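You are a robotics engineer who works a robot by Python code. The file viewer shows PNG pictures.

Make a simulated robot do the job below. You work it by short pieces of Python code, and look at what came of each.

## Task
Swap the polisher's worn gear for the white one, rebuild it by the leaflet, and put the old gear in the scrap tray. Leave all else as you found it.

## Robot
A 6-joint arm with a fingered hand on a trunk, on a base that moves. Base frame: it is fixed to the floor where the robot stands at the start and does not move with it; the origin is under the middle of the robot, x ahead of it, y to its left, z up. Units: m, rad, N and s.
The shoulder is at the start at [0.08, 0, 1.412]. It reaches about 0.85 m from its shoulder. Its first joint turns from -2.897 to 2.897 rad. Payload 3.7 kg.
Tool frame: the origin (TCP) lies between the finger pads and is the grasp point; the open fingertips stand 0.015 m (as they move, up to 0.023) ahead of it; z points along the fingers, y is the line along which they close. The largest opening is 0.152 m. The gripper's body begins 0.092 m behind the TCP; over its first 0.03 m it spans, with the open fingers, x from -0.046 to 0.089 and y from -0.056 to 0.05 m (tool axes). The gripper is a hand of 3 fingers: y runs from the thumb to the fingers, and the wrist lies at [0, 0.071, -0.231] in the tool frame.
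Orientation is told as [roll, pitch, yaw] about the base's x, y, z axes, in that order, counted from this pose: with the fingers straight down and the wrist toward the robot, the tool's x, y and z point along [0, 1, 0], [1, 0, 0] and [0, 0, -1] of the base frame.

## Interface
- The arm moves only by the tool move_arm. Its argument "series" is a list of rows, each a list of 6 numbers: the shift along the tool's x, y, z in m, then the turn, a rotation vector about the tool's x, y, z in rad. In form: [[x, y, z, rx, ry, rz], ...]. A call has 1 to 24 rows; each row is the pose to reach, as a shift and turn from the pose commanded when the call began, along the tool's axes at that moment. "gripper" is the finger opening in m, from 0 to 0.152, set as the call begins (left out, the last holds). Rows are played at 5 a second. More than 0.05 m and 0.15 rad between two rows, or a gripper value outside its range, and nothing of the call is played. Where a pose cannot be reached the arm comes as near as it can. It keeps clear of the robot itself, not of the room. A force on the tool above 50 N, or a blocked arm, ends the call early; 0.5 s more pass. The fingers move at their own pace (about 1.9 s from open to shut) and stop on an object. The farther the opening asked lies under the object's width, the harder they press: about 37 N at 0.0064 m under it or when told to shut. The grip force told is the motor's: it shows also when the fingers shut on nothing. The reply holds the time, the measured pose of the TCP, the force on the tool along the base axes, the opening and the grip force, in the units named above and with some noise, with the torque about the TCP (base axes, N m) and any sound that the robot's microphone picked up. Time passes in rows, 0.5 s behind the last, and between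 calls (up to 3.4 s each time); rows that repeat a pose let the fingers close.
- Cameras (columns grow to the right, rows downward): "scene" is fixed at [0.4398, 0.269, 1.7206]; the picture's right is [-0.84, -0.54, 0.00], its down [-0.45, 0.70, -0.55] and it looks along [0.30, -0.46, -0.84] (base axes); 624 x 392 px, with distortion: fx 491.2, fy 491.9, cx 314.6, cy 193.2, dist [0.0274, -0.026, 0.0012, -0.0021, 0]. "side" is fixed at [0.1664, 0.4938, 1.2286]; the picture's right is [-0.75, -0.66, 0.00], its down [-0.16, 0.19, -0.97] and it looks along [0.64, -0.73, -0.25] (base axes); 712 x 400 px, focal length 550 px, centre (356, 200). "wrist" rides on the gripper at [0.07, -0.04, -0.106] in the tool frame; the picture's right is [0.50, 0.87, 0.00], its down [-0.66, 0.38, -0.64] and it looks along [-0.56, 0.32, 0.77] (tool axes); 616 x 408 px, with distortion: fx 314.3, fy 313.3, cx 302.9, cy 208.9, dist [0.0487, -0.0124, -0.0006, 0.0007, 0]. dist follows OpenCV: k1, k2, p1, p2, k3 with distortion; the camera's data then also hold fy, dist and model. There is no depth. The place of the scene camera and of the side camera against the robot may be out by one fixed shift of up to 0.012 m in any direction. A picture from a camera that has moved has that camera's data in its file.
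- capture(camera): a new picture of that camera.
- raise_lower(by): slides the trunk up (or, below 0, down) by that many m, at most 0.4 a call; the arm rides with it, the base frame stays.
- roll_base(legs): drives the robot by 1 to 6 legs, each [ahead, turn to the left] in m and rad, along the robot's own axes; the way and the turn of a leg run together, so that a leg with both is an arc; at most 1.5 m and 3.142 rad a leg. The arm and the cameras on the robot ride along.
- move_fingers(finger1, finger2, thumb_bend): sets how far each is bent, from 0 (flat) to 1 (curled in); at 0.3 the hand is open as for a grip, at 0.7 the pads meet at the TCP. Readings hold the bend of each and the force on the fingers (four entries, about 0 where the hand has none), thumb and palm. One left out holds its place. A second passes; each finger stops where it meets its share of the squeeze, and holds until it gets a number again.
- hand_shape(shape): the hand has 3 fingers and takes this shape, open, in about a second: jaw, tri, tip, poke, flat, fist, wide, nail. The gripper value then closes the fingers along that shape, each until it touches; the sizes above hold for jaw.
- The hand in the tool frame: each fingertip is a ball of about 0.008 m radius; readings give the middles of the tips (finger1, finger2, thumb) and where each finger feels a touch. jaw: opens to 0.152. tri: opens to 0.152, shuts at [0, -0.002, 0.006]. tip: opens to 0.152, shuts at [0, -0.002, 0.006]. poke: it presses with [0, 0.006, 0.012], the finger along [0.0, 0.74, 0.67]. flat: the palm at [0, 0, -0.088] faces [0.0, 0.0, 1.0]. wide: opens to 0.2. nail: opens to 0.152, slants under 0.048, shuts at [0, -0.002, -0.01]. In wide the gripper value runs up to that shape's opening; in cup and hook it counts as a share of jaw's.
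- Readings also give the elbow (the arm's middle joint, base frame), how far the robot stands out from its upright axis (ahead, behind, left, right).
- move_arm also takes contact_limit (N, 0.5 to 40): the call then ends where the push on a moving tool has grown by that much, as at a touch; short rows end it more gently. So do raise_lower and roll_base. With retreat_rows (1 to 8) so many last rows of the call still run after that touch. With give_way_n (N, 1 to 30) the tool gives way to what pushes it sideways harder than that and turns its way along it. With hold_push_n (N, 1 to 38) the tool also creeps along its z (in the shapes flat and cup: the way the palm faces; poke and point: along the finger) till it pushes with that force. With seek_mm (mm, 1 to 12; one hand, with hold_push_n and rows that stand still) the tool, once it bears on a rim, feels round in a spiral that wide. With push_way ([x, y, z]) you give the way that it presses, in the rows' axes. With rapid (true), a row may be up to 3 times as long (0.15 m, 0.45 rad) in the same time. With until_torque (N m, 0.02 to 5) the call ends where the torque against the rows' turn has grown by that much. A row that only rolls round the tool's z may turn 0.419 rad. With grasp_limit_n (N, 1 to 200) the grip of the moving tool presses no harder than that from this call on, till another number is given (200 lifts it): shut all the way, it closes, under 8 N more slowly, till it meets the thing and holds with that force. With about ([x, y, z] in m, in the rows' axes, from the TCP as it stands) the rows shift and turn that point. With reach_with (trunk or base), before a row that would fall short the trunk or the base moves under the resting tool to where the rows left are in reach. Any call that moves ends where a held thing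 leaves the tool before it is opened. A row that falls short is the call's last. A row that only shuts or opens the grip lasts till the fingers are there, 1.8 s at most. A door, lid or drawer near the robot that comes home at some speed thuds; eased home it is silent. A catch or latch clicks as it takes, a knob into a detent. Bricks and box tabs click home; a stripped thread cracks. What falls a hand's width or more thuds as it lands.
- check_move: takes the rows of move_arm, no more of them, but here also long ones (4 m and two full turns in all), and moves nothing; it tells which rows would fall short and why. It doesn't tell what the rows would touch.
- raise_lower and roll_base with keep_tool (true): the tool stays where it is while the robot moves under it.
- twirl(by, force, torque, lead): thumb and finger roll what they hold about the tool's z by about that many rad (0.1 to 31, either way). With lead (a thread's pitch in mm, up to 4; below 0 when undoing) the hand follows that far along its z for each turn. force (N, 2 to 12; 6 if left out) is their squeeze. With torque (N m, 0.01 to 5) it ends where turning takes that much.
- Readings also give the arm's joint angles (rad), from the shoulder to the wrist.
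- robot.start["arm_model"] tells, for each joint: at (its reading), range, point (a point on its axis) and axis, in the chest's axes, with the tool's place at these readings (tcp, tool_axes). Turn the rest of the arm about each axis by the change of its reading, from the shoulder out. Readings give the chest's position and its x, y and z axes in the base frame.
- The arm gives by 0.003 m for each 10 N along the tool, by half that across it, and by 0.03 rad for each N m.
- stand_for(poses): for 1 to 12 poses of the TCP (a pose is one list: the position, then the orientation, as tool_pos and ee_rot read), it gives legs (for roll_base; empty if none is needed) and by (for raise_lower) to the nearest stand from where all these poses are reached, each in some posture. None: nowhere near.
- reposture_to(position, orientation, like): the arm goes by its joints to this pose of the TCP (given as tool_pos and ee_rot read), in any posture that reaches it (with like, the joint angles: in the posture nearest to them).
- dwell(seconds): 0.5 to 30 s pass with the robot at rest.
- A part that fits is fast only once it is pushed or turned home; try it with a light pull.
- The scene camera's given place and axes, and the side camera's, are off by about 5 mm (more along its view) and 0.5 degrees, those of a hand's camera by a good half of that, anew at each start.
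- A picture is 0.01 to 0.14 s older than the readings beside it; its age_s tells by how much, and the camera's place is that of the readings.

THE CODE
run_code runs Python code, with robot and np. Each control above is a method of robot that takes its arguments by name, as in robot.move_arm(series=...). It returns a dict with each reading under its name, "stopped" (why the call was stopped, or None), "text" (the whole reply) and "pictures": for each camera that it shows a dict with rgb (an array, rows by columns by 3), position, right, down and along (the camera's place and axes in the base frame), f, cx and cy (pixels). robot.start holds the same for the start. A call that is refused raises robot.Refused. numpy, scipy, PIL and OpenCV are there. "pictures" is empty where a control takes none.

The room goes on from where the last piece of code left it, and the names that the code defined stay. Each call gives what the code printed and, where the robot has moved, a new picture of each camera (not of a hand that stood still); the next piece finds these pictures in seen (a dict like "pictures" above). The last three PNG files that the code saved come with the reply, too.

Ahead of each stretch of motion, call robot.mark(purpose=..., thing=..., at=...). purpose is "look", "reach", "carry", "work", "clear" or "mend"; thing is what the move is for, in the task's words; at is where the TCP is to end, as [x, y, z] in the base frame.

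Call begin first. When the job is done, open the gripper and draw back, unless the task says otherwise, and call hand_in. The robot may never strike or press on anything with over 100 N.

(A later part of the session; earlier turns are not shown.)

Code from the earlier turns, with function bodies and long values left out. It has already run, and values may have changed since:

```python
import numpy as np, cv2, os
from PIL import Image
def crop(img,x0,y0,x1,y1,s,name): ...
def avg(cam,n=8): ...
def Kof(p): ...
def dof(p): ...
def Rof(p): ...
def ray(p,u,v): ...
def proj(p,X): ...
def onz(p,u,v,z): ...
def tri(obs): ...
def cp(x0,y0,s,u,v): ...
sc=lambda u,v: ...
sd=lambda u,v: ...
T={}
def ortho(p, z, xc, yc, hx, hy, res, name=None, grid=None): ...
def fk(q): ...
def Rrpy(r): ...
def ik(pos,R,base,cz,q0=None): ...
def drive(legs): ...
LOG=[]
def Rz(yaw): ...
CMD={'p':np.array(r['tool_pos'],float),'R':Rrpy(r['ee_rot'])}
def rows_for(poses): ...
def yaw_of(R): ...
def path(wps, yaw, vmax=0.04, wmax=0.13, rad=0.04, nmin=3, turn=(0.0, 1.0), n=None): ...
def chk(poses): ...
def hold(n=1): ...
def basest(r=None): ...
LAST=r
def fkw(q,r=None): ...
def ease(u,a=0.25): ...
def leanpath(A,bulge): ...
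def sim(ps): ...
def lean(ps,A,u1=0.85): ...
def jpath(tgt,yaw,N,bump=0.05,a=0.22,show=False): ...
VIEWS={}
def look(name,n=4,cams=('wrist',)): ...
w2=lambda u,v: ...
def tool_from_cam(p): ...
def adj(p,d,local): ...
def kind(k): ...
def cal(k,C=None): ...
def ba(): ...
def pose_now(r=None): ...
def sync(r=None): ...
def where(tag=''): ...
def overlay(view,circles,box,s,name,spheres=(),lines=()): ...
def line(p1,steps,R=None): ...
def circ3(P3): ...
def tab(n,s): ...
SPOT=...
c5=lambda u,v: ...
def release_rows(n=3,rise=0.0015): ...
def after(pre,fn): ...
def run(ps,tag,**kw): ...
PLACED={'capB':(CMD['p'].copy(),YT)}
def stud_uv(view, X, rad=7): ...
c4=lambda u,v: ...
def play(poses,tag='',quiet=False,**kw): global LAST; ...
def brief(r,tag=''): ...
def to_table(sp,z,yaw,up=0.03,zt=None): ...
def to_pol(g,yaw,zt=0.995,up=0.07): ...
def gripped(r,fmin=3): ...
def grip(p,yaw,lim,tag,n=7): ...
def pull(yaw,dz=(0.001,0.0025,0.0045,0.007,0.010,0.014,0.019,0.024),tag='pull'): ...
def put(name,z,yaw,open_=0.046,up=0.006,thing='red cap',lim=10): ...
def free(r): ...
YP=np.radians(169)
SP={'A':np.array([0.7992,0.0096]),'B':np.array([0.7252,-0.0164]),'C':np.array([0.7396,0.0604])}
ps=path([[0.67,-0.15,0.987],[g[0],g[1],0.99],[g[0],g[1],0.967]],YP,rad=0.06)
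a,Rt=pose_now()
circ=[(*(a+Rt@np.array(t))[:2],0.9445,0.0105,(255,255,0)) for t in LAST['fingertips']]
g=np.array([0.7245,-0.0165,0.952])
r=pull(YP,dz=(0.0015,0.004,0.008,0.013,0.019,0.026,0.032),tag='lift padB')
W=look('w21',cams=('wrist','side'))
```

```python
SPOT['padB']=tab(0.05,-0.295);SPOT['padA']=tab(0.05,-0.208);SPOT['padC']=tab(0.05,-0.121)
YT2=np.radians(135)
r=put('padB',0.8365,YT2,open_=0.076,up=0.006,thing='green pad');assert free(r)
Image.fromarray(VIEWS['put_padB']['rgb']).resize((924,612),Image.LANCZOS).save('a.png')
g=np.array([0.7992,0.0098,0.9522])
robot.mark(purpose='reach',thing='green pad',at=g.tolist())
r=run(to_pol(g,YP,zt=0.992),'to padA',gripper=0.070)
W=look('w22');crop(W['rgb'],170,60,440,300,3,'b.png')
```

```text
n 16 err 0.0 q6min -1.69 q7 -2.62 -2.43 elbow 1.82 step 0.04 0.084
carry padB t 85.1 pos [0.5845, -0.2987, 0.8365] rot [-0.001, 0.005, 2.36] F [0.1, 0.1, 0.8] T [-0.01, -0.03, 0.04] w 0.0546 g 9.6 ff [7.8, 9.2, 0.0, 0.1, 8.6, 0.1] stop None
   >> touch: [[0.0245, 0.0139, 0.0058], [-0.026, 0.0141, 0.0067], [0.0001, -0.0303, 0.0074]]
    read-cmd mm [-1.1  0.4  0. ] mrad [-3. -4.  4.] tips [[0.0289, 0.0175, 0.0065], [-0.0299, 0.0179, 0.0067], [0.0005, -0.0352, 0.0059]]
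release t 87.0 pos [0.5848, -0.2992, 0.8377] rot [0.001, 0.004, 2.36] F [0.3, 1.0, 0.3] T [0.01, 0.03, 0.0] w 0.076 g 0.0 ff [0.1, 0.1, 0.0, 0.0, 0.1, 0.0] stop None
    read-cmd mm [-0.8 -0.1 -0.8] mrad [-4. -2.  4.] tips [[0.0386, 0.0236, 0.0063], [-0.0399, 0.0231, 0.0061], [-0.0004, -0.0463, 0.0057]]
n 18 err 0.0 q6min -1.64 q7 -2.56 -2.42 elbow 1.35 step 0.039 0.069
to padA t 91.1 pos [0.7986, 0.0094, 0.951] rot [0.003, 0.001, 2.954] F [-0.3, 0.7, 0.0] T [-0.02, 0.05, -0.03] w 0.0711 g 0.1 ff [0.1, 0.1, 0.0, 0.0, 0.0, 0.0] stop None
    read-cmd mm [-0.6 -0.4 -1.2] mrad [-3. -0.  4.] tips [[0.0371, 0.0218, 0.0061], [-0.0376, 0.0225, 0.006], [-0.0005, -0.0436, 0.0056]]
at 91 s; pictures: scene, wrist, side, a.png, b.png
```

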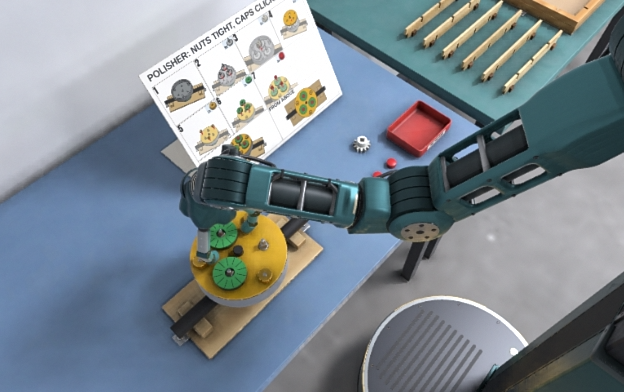

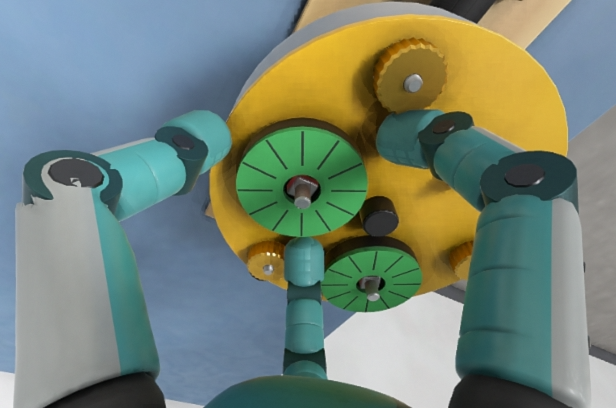

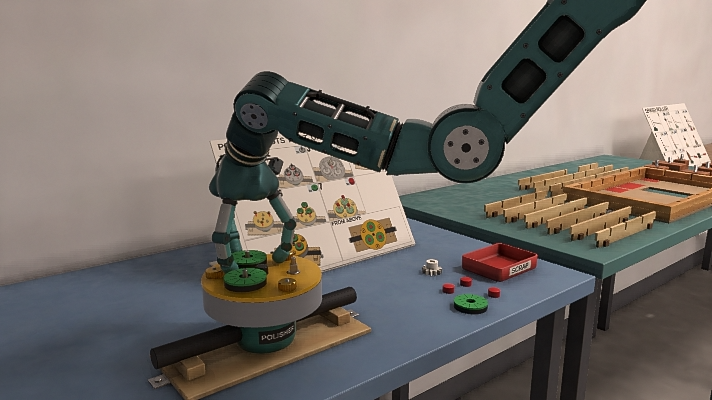

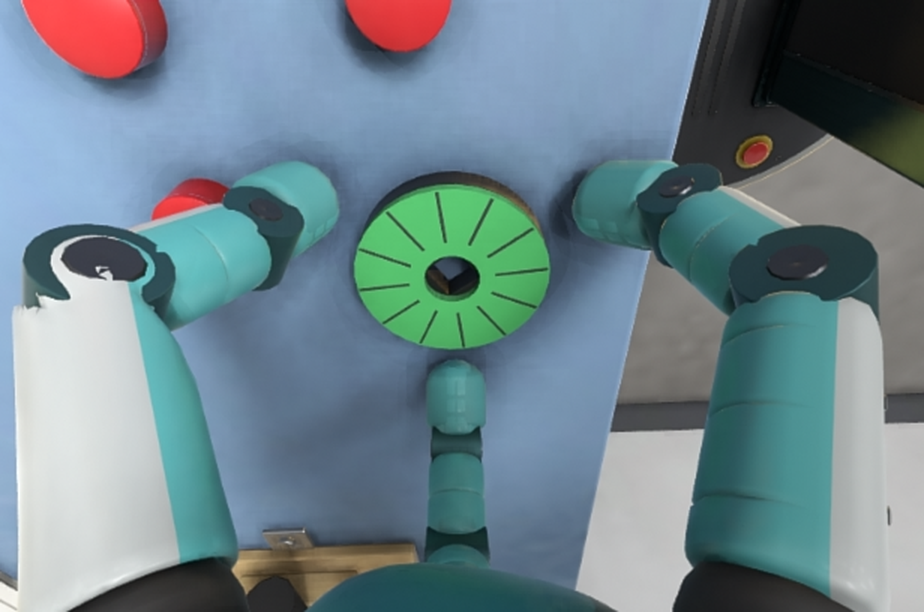

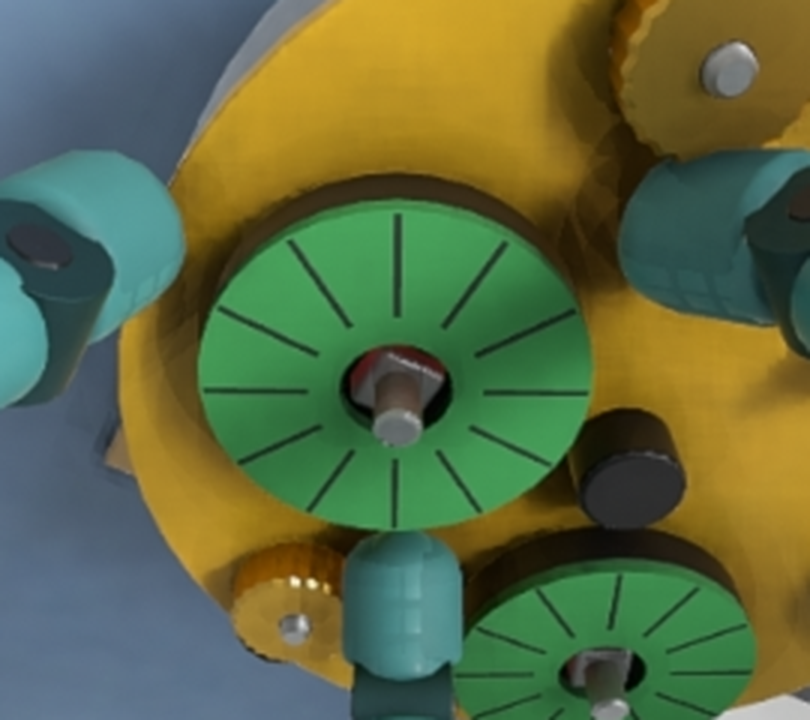

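```python
g=g+[0.0007,0,0]
r=grip(g,YP,10,'grip padA',n=5);assert gripped(r,4)
look('w23')
robot.mark(purpose='carry',thing='green pad',at=[*SPOT['padA'],0.8365])
def put2(name,z,yaw,yaw0,lift,open_,thing,lim=10):
    # lift straight off, then flow on to the spot, in one call
    sp=SPOT[name];p0=CMD['p'].copy()
    pre=[(p0+[0,0,d],Rz(yaw0)) for d in lift]
    ps=after(pre,lambda:to_table(sp,z,yaw,0.012))
    assert len(ps)<=24,len(ps)
    robot.mark(purpose='carry',thing=thing,at=[sp[0],sp[1],z])
    r=run(ps,'carry '+name,grasp_limit_n=lim);assert not r['stopped'] and gripped(r,2)
    robot.mark(purpose='clear',thing=thing,at=[sp[0],sp[1],z+0.002])
    r=play(release_rows(3,0.002),'release',gripper=open_)
    look('put_'+name);PLACED[name]=(CMD['p'].copy(),yaw,'put_'+name)
    return r
r=put2('padA',0.8365,YT2,YP,(0.0015,0.005,0.011,0.019,0.028),0.076,'green pad');assert free(r)
Image.fromarray(VIEWS['put_padA']['rgb']).resize((924,612),Image.LANCZOS).save('a.png')
g=np.array([0.7398,0.0602,0.9522])
robot.mark(purpose='reach',thing='green pad',at=g.tolist())
r=run(to_pol(g,YP,zt=0.992),'to padC',gripper=0.070)
W=look('w24');crop(W['rgb'],170,60,440,300,3,'b.png')
```

```text
grip padA t 92.8 pos [0.7992, 0.0098, 0.95] rot [0.003, 0.001, 2.954] F [-0.6, -0.5, 0.3] T [0.0, -0.01, 0.02] w 0.0538 g 10.1 ff [8.3, 8.9, 0.1, 0.1, 8.8, 0.0] stop None
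   >> mean force: [0.25, -0.03, -0.33]
   >> touch: [[0.0244, 0.0144, 0.005], [-0.0273, 0.015, 0.0057], [-0.0008, -0.0273, 0.0058]]
    read-cmd mm [-0.7  0.  -2.2] mrad [-3. -0.  4.] tips [[0.0292, 0.0175, 0.0044], [-0.0308, 0.018, 0.0051], [-0.0002, -0.0342, 0.0056]]
n 21 err 0.0 q6min -1.69 q7 -2.54 -2.06 elbow 1.35 step 0.039 0.084
carry padA t 97.5 pos [0.5995, -0.2129, 0.8356] rot [0.001, 0.003, 2.358] F [0.2, -0.2, 1.3] T [0.0, -0.01, -0.01] w 0.0538 g 9.9 ff [8.3, 10.6, 0.1, 0.1, 9.1, 0.0] stop None
   >> touch: [[0.0243, 0.0141, 0.0057], [-0.0268, 0.0149, 0.0069], [-0.0014, -0.028, 0.0057]]
    read-cmd mm [ 0.7  0.2 -0.9] mrad [-3. -1.  2.] tips [[0.0292, 0.0175, 0.0044], [-0.0308, 0.018, 0.0051], [-0.0002, -0.0342, 0.0056]]
release t 99.4 pos [0.5976, -0.2134, 0.8374] rot [0.001, 0.003, 2.356] F [0.6, 0.2, 0.4] T [0.0, 0.02, 0.02] w 0.0756 g 0.0 ff [0.0, 0.0, 0.1, 0.0, 0.0, 0.0] stop None
    read-cmd mm [-1.2 -0.3 -1.1] mrad [-3. -1. -0.] tips [[0.0398, 0.0234, 0.0054], [-0.04, 0.0234, 0.0056], [0.0, -0.0462, 0.0058]]
n 16 err 0.0 q6min -1.73 q7 -2.45 -2.07 elbow 1.45 step 0.039 0.078
to padC t 102.8 pos [0.7394, 0.0605, 0.9517] rot [0.001, 0.002, 2.948] F [-0.1, 0.2, -0.2] T [-0.01, 0.03, 0.01] w 0.0701 g 0.0 ff [0.0, 0.1, 0.0, 0.1, 0.0, 0.0] stop None
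    read-cmd mm [-0.4  0.3 -0.5] mrad [-1. -2. -2.] tips [[0.0368, 0.0222, 0.0057], [-0.0365, 0.0216, 0.0057], [0.0002, -0.0437, 0.0063]]
at 103 s; pictures: scene, wrist, side, a.png, b.png
```

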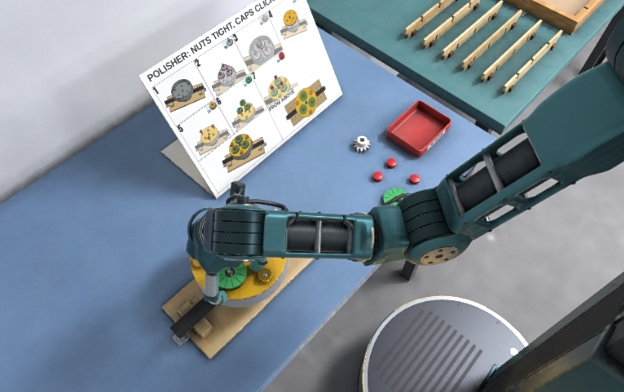

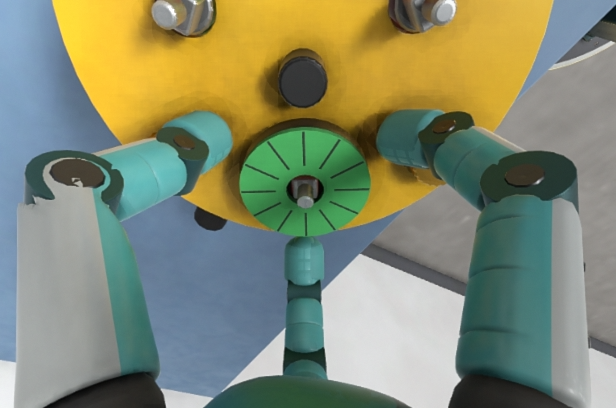

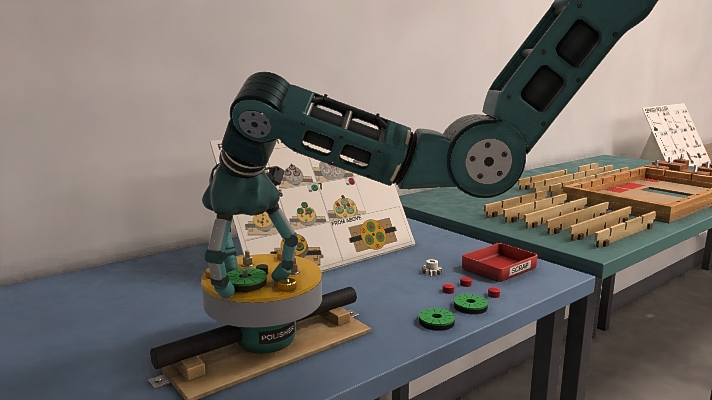

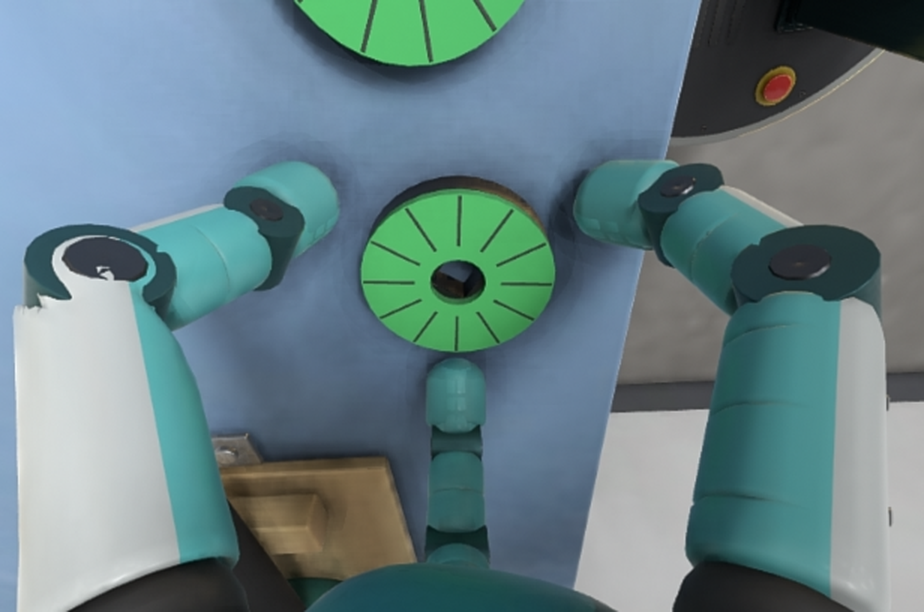

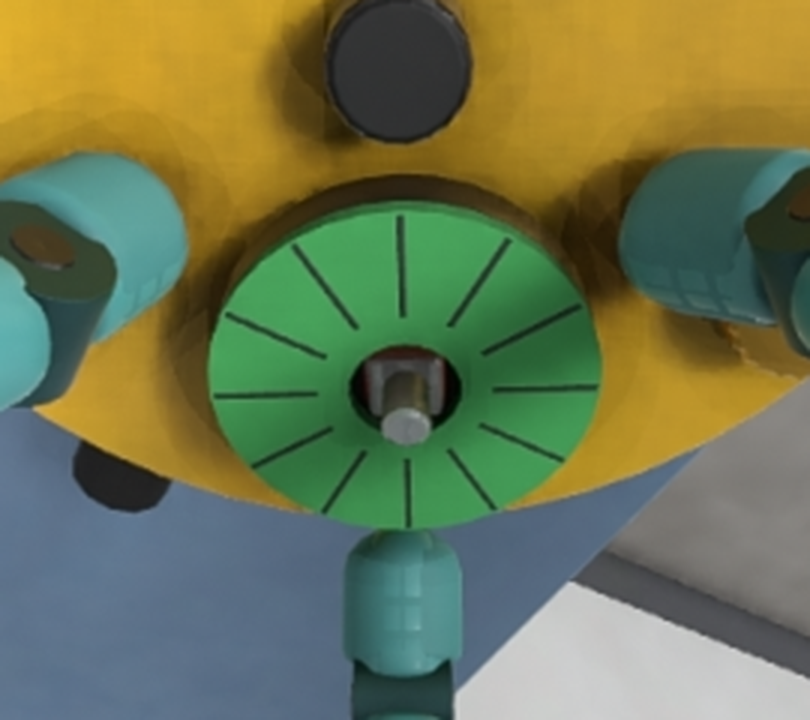

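```python
r=grip(g,YP,10,'grip padC',n=5);assert gripped(r,4)
look('w25')
r=put2('padC',0.8368,np.radians(140),YP,(0.0015,0.005,0.011,0.019,0.028),0.076,'green pad');assert free(r)
Image.fromarray(VIEWS['put_padC']['rgb']).resize((924,612),Image.LANCZOS).save('a.png')
look('e2',cams=('scene','side'),n=6)
ortho(cal('e2_scene'),0.9335,0.7545,0.018,0.1,0.1,0.00022,'b.png',0.025)
crop(VIEWS['e2_side']['rgb'],195,235,330,320,8,'c.png')
```

```text
grip padC t 104.8 pos [0.7393, 0.0601, 0.9515] rot [0.001, 0.002, 2.948] F [-0.3, 0.7, 0.6] T [0.01, 0.0, -0.02] w 0.0535 g 9.9 ff [8.3, 9.0, 0.0, 0.1, 8.6, 0.0] stop None
   >> mean force: [0.0, 0.09, 0.12]
   >> touch: [[0.0255, 0.0148, 0.0055], [-0.026, 0.0154, 0.0057], [-0.0001, -0.0278, 0.0058]]
    read-cmd mm [-0.5 -0.1 -0.7] mrad [-1. -2. -2.] tips [[0.0302, 0.0168, 0.0064], [-0.0311, 0.0183, 0.0062], [0.0002, -0.0326, 0.0066]]
n 19 err 0.0 q6min -1.79 q7 -2.41 -1.9 elbow 1.45 step 0.038 0.084
carry padC t 109.1 pos [0.6119, -0.1282, 0.8362] rot [-0.002, -0.001, 2.448] F [0.3, 0.0, 0.0] T [0.0, -0.02, 0.03] w 0.0533 g 9.7 ff [8.4, 9.6, 0.0, 0.0, 8.7, 0.0] stop None
   >> touch: [[0.0249, 0.0151, 0.0062], [-0.0262, 0.0164, 0.0065], [0.0, -0.028, 0.0063]]
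    read-cmd mm [-0.1 -1.1 -0.6] mrad [ 2. -1.  5.] tips [[0.0302, 0.0168, 0.0064], [-0.0311, 0.0183, 0.0062], [0.0002, -0.0326, 0.0066]]
release t 110.9 pos [0.6113, -0.1276, 0.8381] rot [0.0, -0.001, 2.448] F [0.0, 0.0, -0.6] T [0.0, 0.01, -0.01] w 0.0753 g 0.0 ff [0.1, 0.1, 0.0, 0.0, 0.0, 0.0] stop None
    read-cmd mm [-0.7 -0.5 -0.7] mrad [1. 1. 5.] tips [[0.0395, 0.0238, 0.0063], [-0.0401, 0.0233, 0.0058], [-0.0001, -0.0465, 0.007]]
at 111 s; pictures: scene, wrist, side, a.png, b.png, c.png
```

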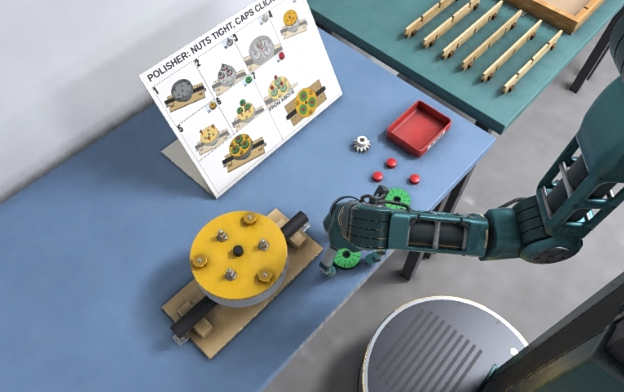

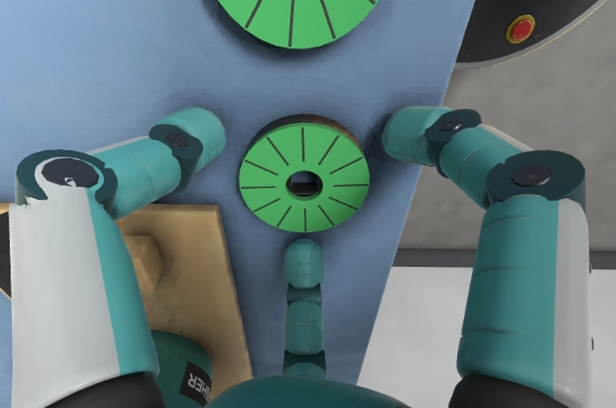

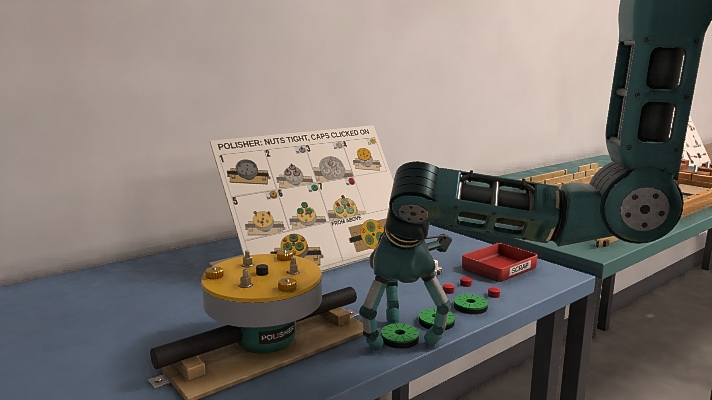

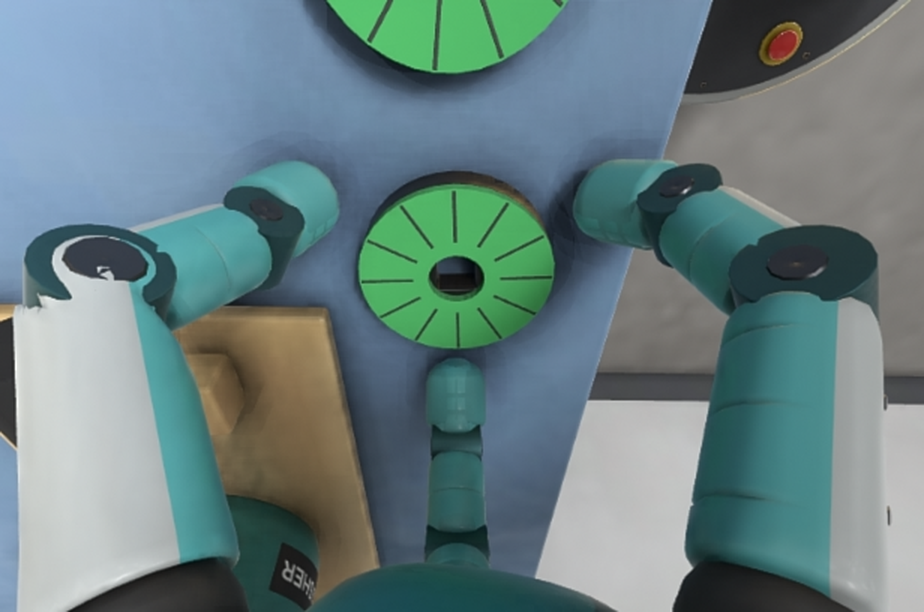

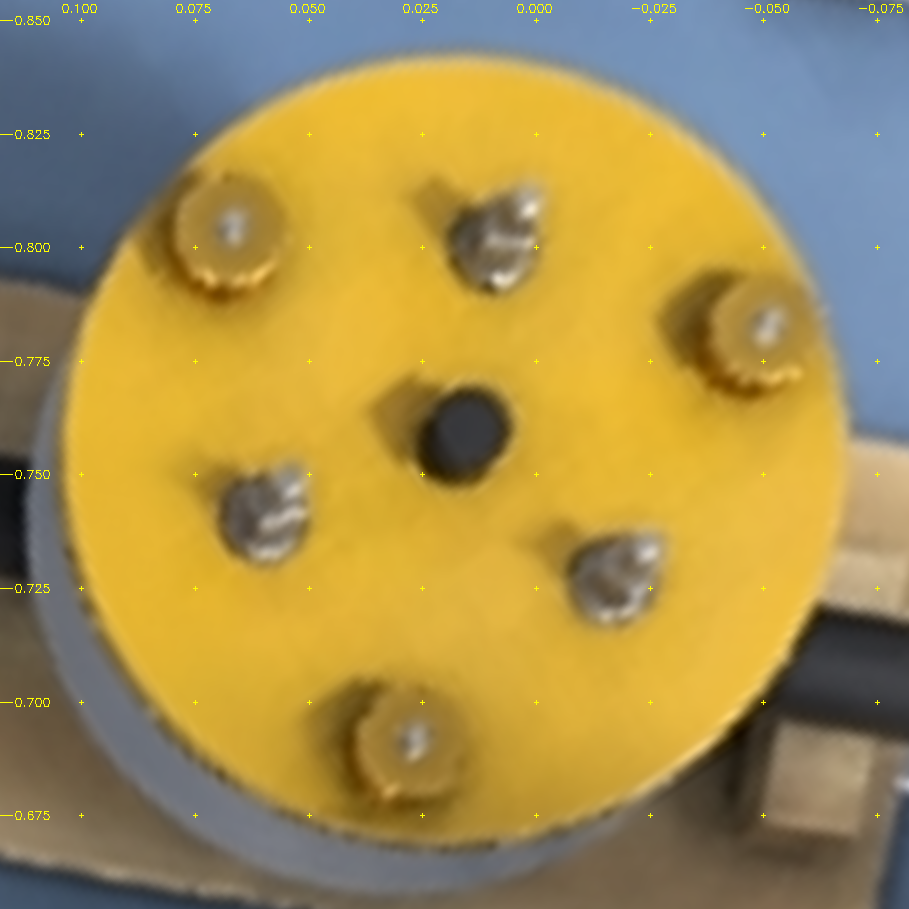

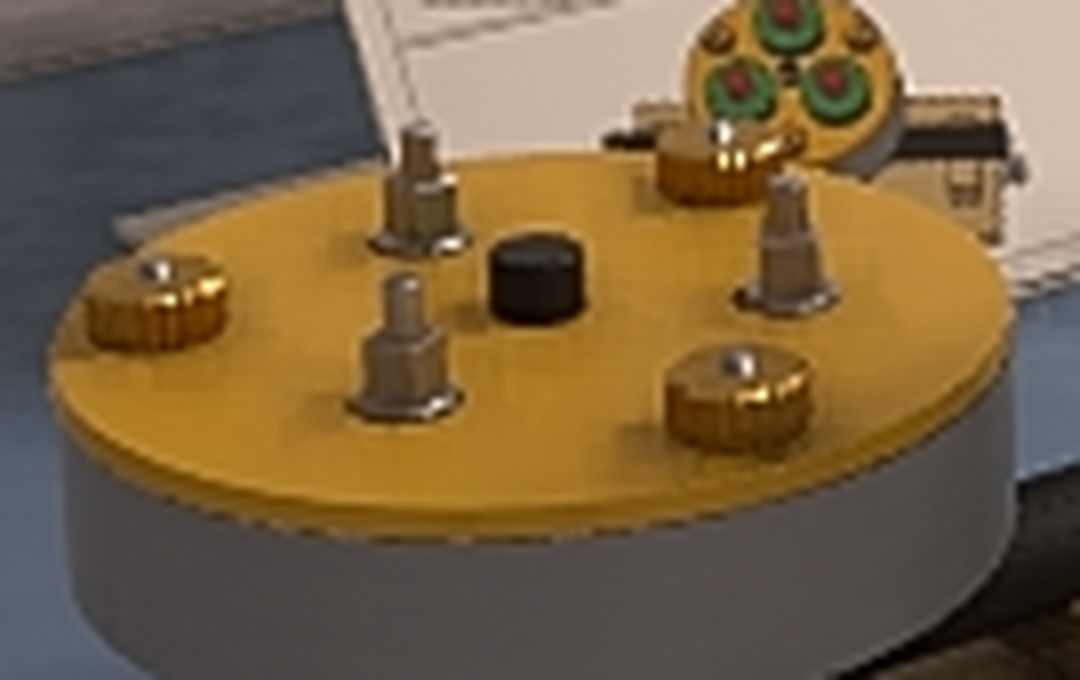

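```python
NUT={'nut1':np.array([0.7987,0.0698]),'nut2':np.array([0.6874,0.0303]),'nut3':np.array([0.7769,-0.0465])}
g=np.r_[NUT['nut2'],0.956]
robot.mark(purpose='reach',thing='nut',at=[g[0],g[1],0.9505])
# rise out of the pad before the fingers close in
r=run(path([CMD['p']+[0,0,0.03]],np.radians(140),n=3),'up')
ps=path([[0.612,-0.12,0.93],[0.65,-0.04,0.985],[g[0],g[1],0.985],g],YP,rad=0.05)
r=run(ps,'to nut2',gripper=0.038)
W=look('w26');crop(W['rgb'],200,90,420,310,4,'a.png')
```

```text
n 3 err 0.0 q6min -1.56 q7 -1.97 -1.92 elbow 1.84 step 0.014 0.0
up t 111.9 pos [0.611, -0.1292, 0.8663] rot [-0.002, -0.001, 2.448] F [-0.1, 0.2, 0.2] T [0.0, 0.0, 0.02] w 0.0753 g 0.0 ff [0.0, 0.1, 0.0, 0.0, 0.0, 0.0] stop None
    read-cmd mm [-1.  -2.1 -2.5] mrad [ 2. -1.  5.] tips [[0.0395, 0.0238, 0.0063], [-0.0401, 0.0233, 0.0058], [-0.0001, -0.0465, 0.007]]
n 9 err 0.0 q6min -1.78 q7 -2.35 -2.0 elbow 1.74 step 0.04 0.078
to nut2 t 113.9 pos [0.6859, 0.0312, 0.9554] rot [-0.001, 0.001, 2.953] F [0.5, -0.5, -0.2] T [0.01, 0.02, -0.01] w 0.0372 g 0.1 ff [0.0, 0.1, 0.0, 0.1, 0.0, 0.0] stop None
    read-cmd mm [-1.5  0.9 -0.6] mrad [ 1. -1.  3.] tips [[0.0232, 0.0136, 0.0059], [-0.0236, 0.0136, 0.0061], [0.0002, -0.0276, 0.0062]]
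at 114 s; pictures: scene, wrist, side, a.png
```

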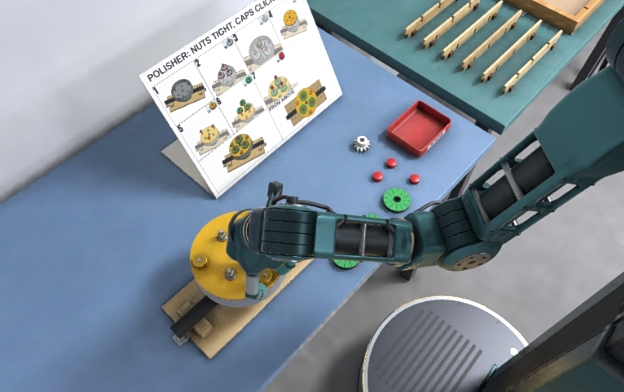

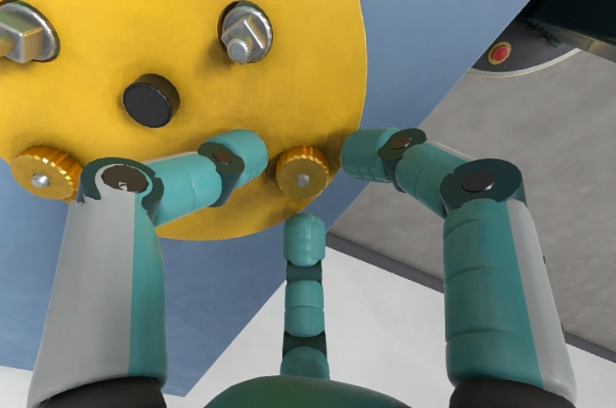

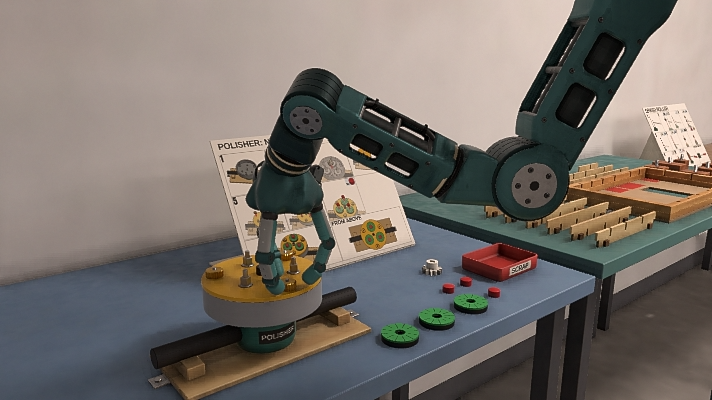

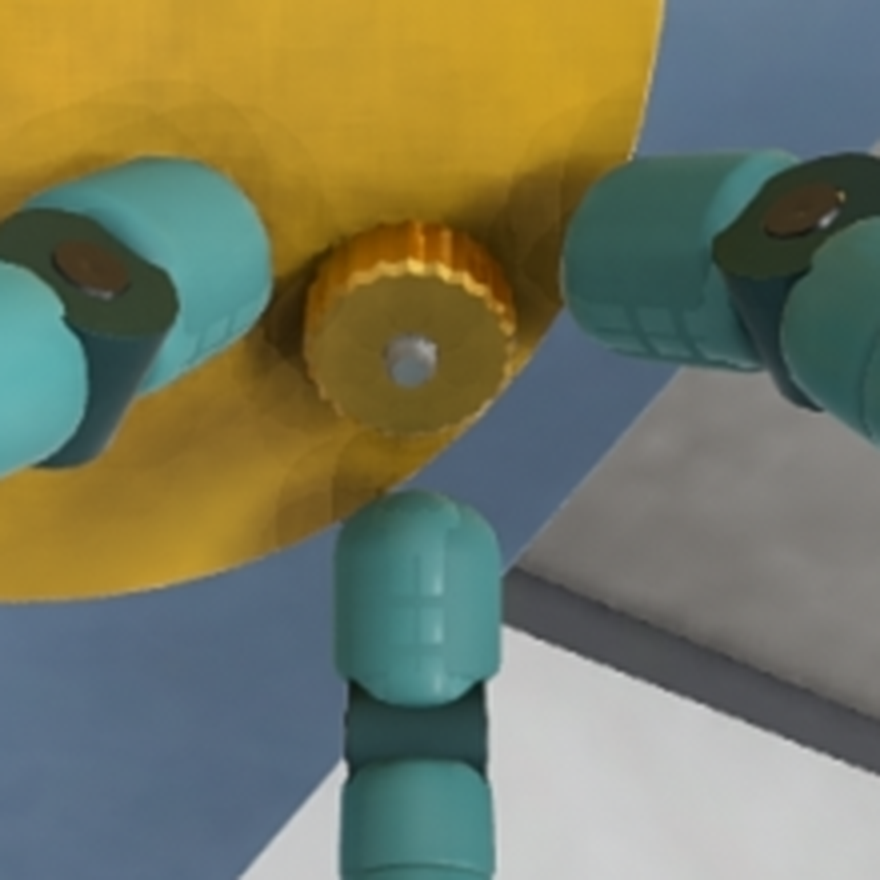

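```python
def off_px(view,u,v,z):
    # world offset of a point at height z from the hand's axis
    p=cal(view);X=onz(p,u,v,z);a,Rt=tool_from_cam(VIEWS[view]);t=(z-a[2])/Rt[2,2];return X,(X-(a+Rt[:,2]*t))
print(off_px('w26',*cp(200,90,4,411,364),0.9463))
print('padC check',off_px('w25',*cp(170,60,3,405,391),0.9476), LOG[-5][0])
xy=NUT['nut2']+[0.0008,-0.0003]
zs=[0.954]+list(np.arange(0.953,0.9445,-0.0008))
r=play([(np.r_[xy,z],Rz(YP)) for z in zs],'touch lid',contact_limit=3.5);print(CMD['p'])
W=look('w27');crop(W['rgb'],200,90,420,310,4,'a.png');print(off_px('w27',*stud_uv('w27',T['nut2'],5),0.9458))
```

```text
(array([0.6868, 0.0302, 0.9463]), array([ 0.001 , -0.0009,  0.    ]))
padC check (array([0.74  , 0.0607, 0.9476]), array([-0.0006,  0.0003,  0.    ])) grip padC
touch lid t 116.5 pos [0.6867, 0.0303, 0.9497] rot [-0.005, 0.006, 2.95] F [-2.7, -0.5, 14.3] T [-0.04, 0.07, -0.03] w 0.0389 g 0.1 ff [0.7, 0.8, 0.0, 0.1, 0.5, 0.0] stop None
   >> touch: [[0.0242, 0.0113, 0.0152], [-0.0229, 0.0118, 0.0161], [0.0002, -0.0302, 0.0165]]
    read-cmd mm [-1.5  0.3  4.7] mrad [ 4. -7.  0.] tips [[0.024, 0.0139, 0.0065], [-0.0236, 0.0136, 0.0061], [0.0002, -0.0276, 0.0062]]
[0.6882 0.03   0.945 ]
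(array([0.6879, 0.0305, 0.9458]), array([0.0005, 0.0002, 0.    ]))
at 117 s; pictures: scene, wrist, side, a.png
```

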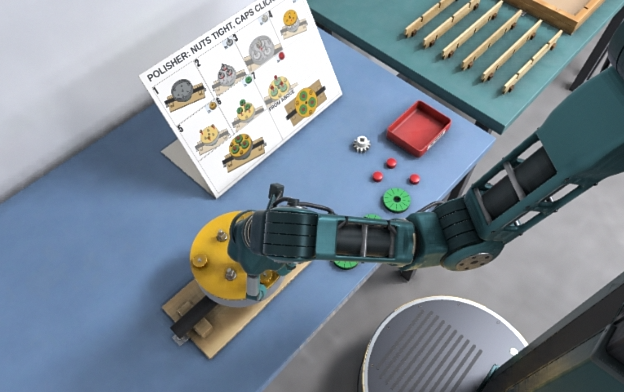

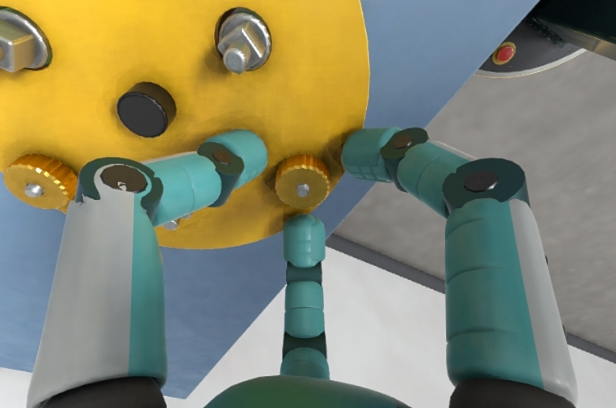

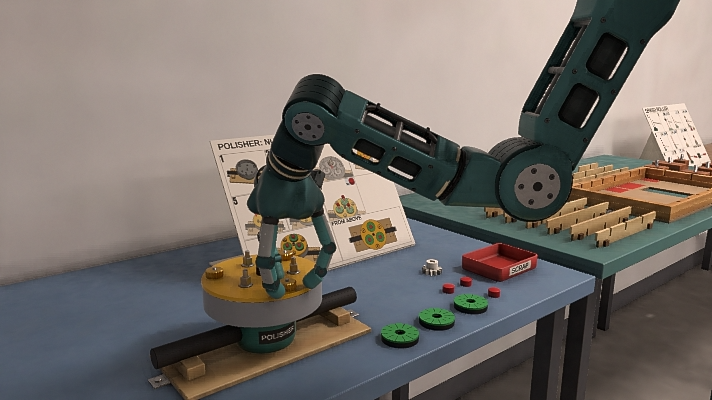

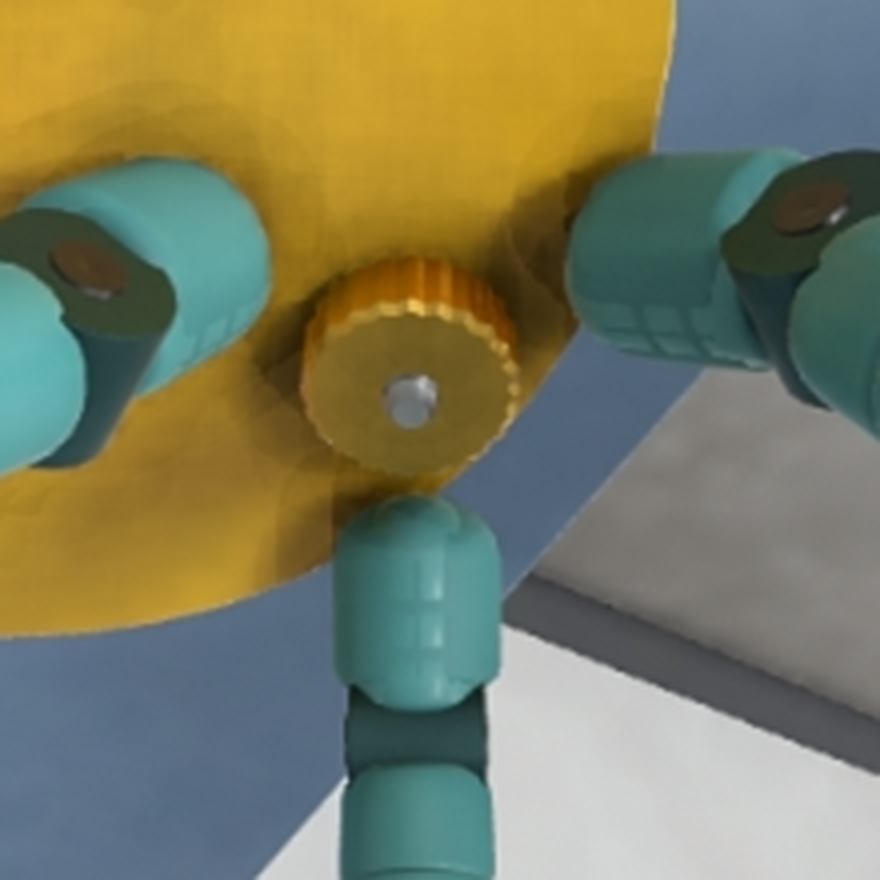

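```python
r=play([(np.r_[xy,z],Rz(YP)) for z in (0.948,0.9505)],'ease')
look('n2_0',cams=('wrist','side'))
robot.mark(purpose='work',thing='nut',at=CMD['p'].tolist())
def tw(by,lead,tag,**kw):
    global LAST
    z0=CMD['p'][2]
    r=robot.twirl(by=by,lead=lead,**kw);LAST=r;brief(r,tag);print('    tips',r['fingertips'],'read-cmd',((np.array(r['tool_pos'])-CMD['p'])*1000).round(1));return r
r=tw(-6.3,-1.0,'undo nut2',force=10)
print(r['text'])
W=look('n2_1',cams=('wrist','side'));crop(W['rgb'],200,90,420,310,4,'a.png')
```

```text
ease t 117.4 pos [0.6869, 0.0305, 0.9501] rot [-0.003, -0.001, 2.951] F [-1.4, 2.0, 1.8] T [0.03, 0.0, -0.01] w 0.0381 g 0.0 ff [0.0, 0.0, 0.0, 0.0, 0.0, 0.0] stop None
    read-cmd mm [-1.3  0.5 -0.4] mrad [3. 0. 1.] tips [[0.024, 0.0139, 0.0065], [-0.0236, 0.0136, 0.0061], [-0.0001, -0.0278, 0.0062]]
undo nut2 t 183.3 pos [0.6871, 0.0311, 0.9503] rot [0.008, -0.005, 3.133] F [-0.6, 0.4, 0.1] T [-0.01, 0.01, 0.0] w 0.0235 g 6.8 ff [6.3, 6.0, 0.0, 0.0, 5.4, 0.0] stop None
   >> mean force: [-0.29, -0.31, -0.78]
   >> touch: [[0.01, 0.0052, 0.0052], [-0.0096, 0.0047, 0.0049], [0.0004, -0.0131, 0.0045]]
   >> fingers rolled: -4.363
   >> strokes: 8
    tips [[0.0146, 0.0082, 0.0055], [-0.0149, 0.0097, 0.0045], [-0.0004, -0.0193, 0.0055]] read-cmd [-1.1  1.1 -0.2]
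clock: 183.3
tool_pos: [0.6871, 0.0311, 0.9503]
ee_rot: [0.008, -0.005, 3.133]
contact_force: [-0.6, 0.4, 0.1]
mean force: [-0.29, -0.31, -0.78]
wrist_torque: [-0.01, 0.01, 0.0]
grip_width: 0.0235
gripper_force: 6.8
shape: tip
bend: [0.65, 0.66, 0.63]
finger forces: [6.3, 6.0, 0.0, 0.0, 5.4, 0.0]
fingertips: [[0.0146, 0.0082, 0.0055], [-0.0149, 0.0097, 0.0045], [-0.0004, -0.0193, 0.0055]]
touch: [[0.01, 0.0052, 0.0052], [-0.0096, 0.0047, 0.0049], [0.0004, -0.0131, 0.0045]]
joint angles: [-0.897, 0.284, 0.0, 1.751, -0.454, -1.497, -2.498]
elbow: [0.4326, -0.1324, 1.0948]
trunk travel left (down, up): [-0.773, 0.067]
robot x, y, heading: [0.2571, -0.2086, -0.163]
stands out: [0.458, 0.268, 0.36, 0.304]
chest position: [0.2567, -0.2076, 1.4117]
chest axes: [[0.9868, -0.1622, 0.0], [0.1622, 0.9868, -0.0001], [0.0001, 0.0001, 1.0]]
fingers rolled: -4.363
strokes: 8
at 183 s; pictures: scene, wrist, side, a.png
```

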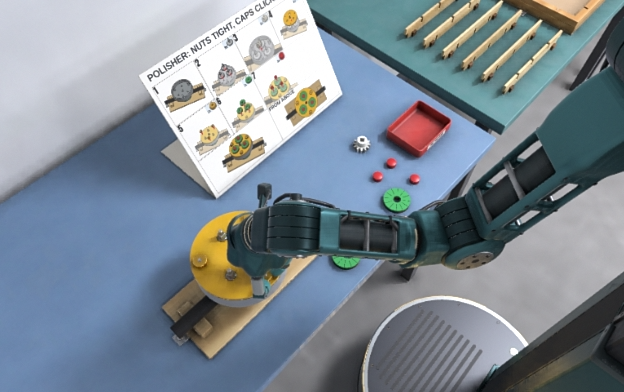

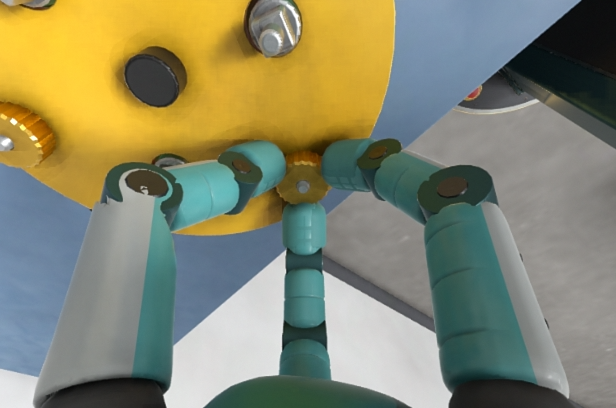

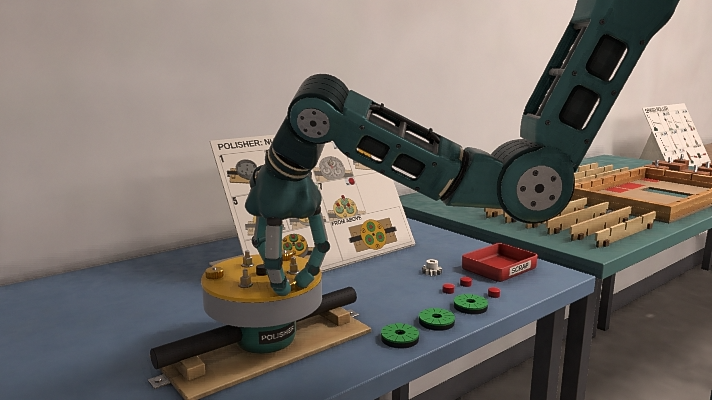

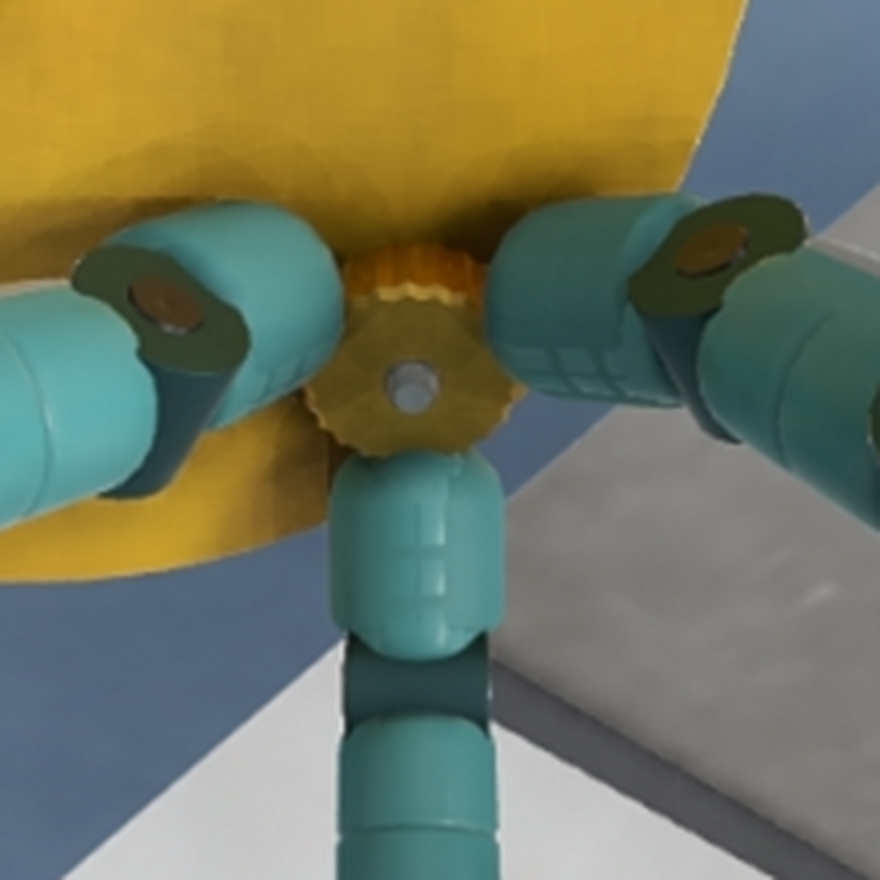

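```python
def zoomc(view,u,v,h,s,gain=1.0):
    im=VIEWS[view]['rgb'];M=np.array([[s,0,(h-u)*s+(s-1)/2],[0,s,(h-v)*s+(s-1)/2]],np.float32)
    o=cv2.warpAffine(im,M,(2*h*s,2*h*s),flags=cv2.INTER_LANCZOS4).astype(float)*gain
    return np.clip(o,0,255).astype(np.uint8)
ims=[]
for vw in ('n2_0','n2_1'):
    u,v=stud_uv(vw,T['nut2'],4);print(vw,u,v);ims.append(zoomc(vw,u,v-5,34,9,1.6))
Image.fromarray(np.hstack(ims)).save('a.png')
ims=[zoomc(vw,287,285,22,14,1.6) for vw in ('n2_0_side','n2_1_side')]
Image.fromarray(np.hstack(ims)).save('b.png')
b,cz=basest()
for nm in NUT:
  for c in (1.478,1.45,1.412,1.37,1.33):
    s='';
    for yw_ in np.arange(30,221,10):
        q,e=ik(np.r_[NUT[nm],0.953],Rz(np.radians(yw_)),b,c)
        s+=(' %3d'%yw_ if e<3e-4 and q[6]<0 and q[3]>0.4 else '   .')
    print(nm,c,s)
```

```text
n2_0 303.1878474728477 188.49954617347893
n2_1 302.7124492792816 186.16816972698487
nut1 1.478    .   .   .   .   .   .   .   .   .   .   .   . 150 160 170 180 190 200   .   .
nut1 1.45    .   .   .   .   .   .   .   .   .   . 130 140 150 160 170 180 190 200   .   .
nut1 1.412    .   .   .   .   .   .   .   .   . 120 130 140 150 160 170 180 190 200   .   .
nut1 1.37    .   .   .   .   .   .   .   . 110 120 130 140 150 160 170 180 190 200   .   .
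nut1 1.33    .   .   .   .   .   .  90 100 110 120 130 140 150 160 170 180 190 200   .   .
nut2 1.478    .   .   .   .   .   .   . 100 110 120 130 140 150 160 170 180 190 200   .   .
nut2 1.45    .   .   .   .   .   .   .   . 110 120 130 140 150 160 170 180 190 200   .   .
nut2 1.412    .   .   .   .   .   .   .   .   . 120 130 140 150 160 170 180 190 200   .   .
nut2 1.37    .   .   .   .   .   .   .   .   .   .   . 140 150 160 170 180 190 200   .   .
nut2 1.33    .   .   .   .   .   .   .   .   .   .   .   . 150 160 170 180 190 200   .   .
nut3 1.478    .   .   .   .  70  80  90 100 110 120 130 140 150 160 170 180 190   .   .   .
nut3 1.45    .   .   .   .   .  80  90 100 110 120 130 140 150 160 170 180 190   .   .   .
nut3 1.412    .   .   .   .   .   .   . 100 110 120 130 140 150 160 170 180 190   .   .   .
nut3 1.37    .   .   .   .   .   .   .   . 110 120 130 140 150 160 170 180 190   .   .   .
nut3 1.33    .   .   .   .   .   .   .   .   . 120 130 140 150 160 170 180 190   .   .   .
at 183 s; pictures: a.png, b.png
```

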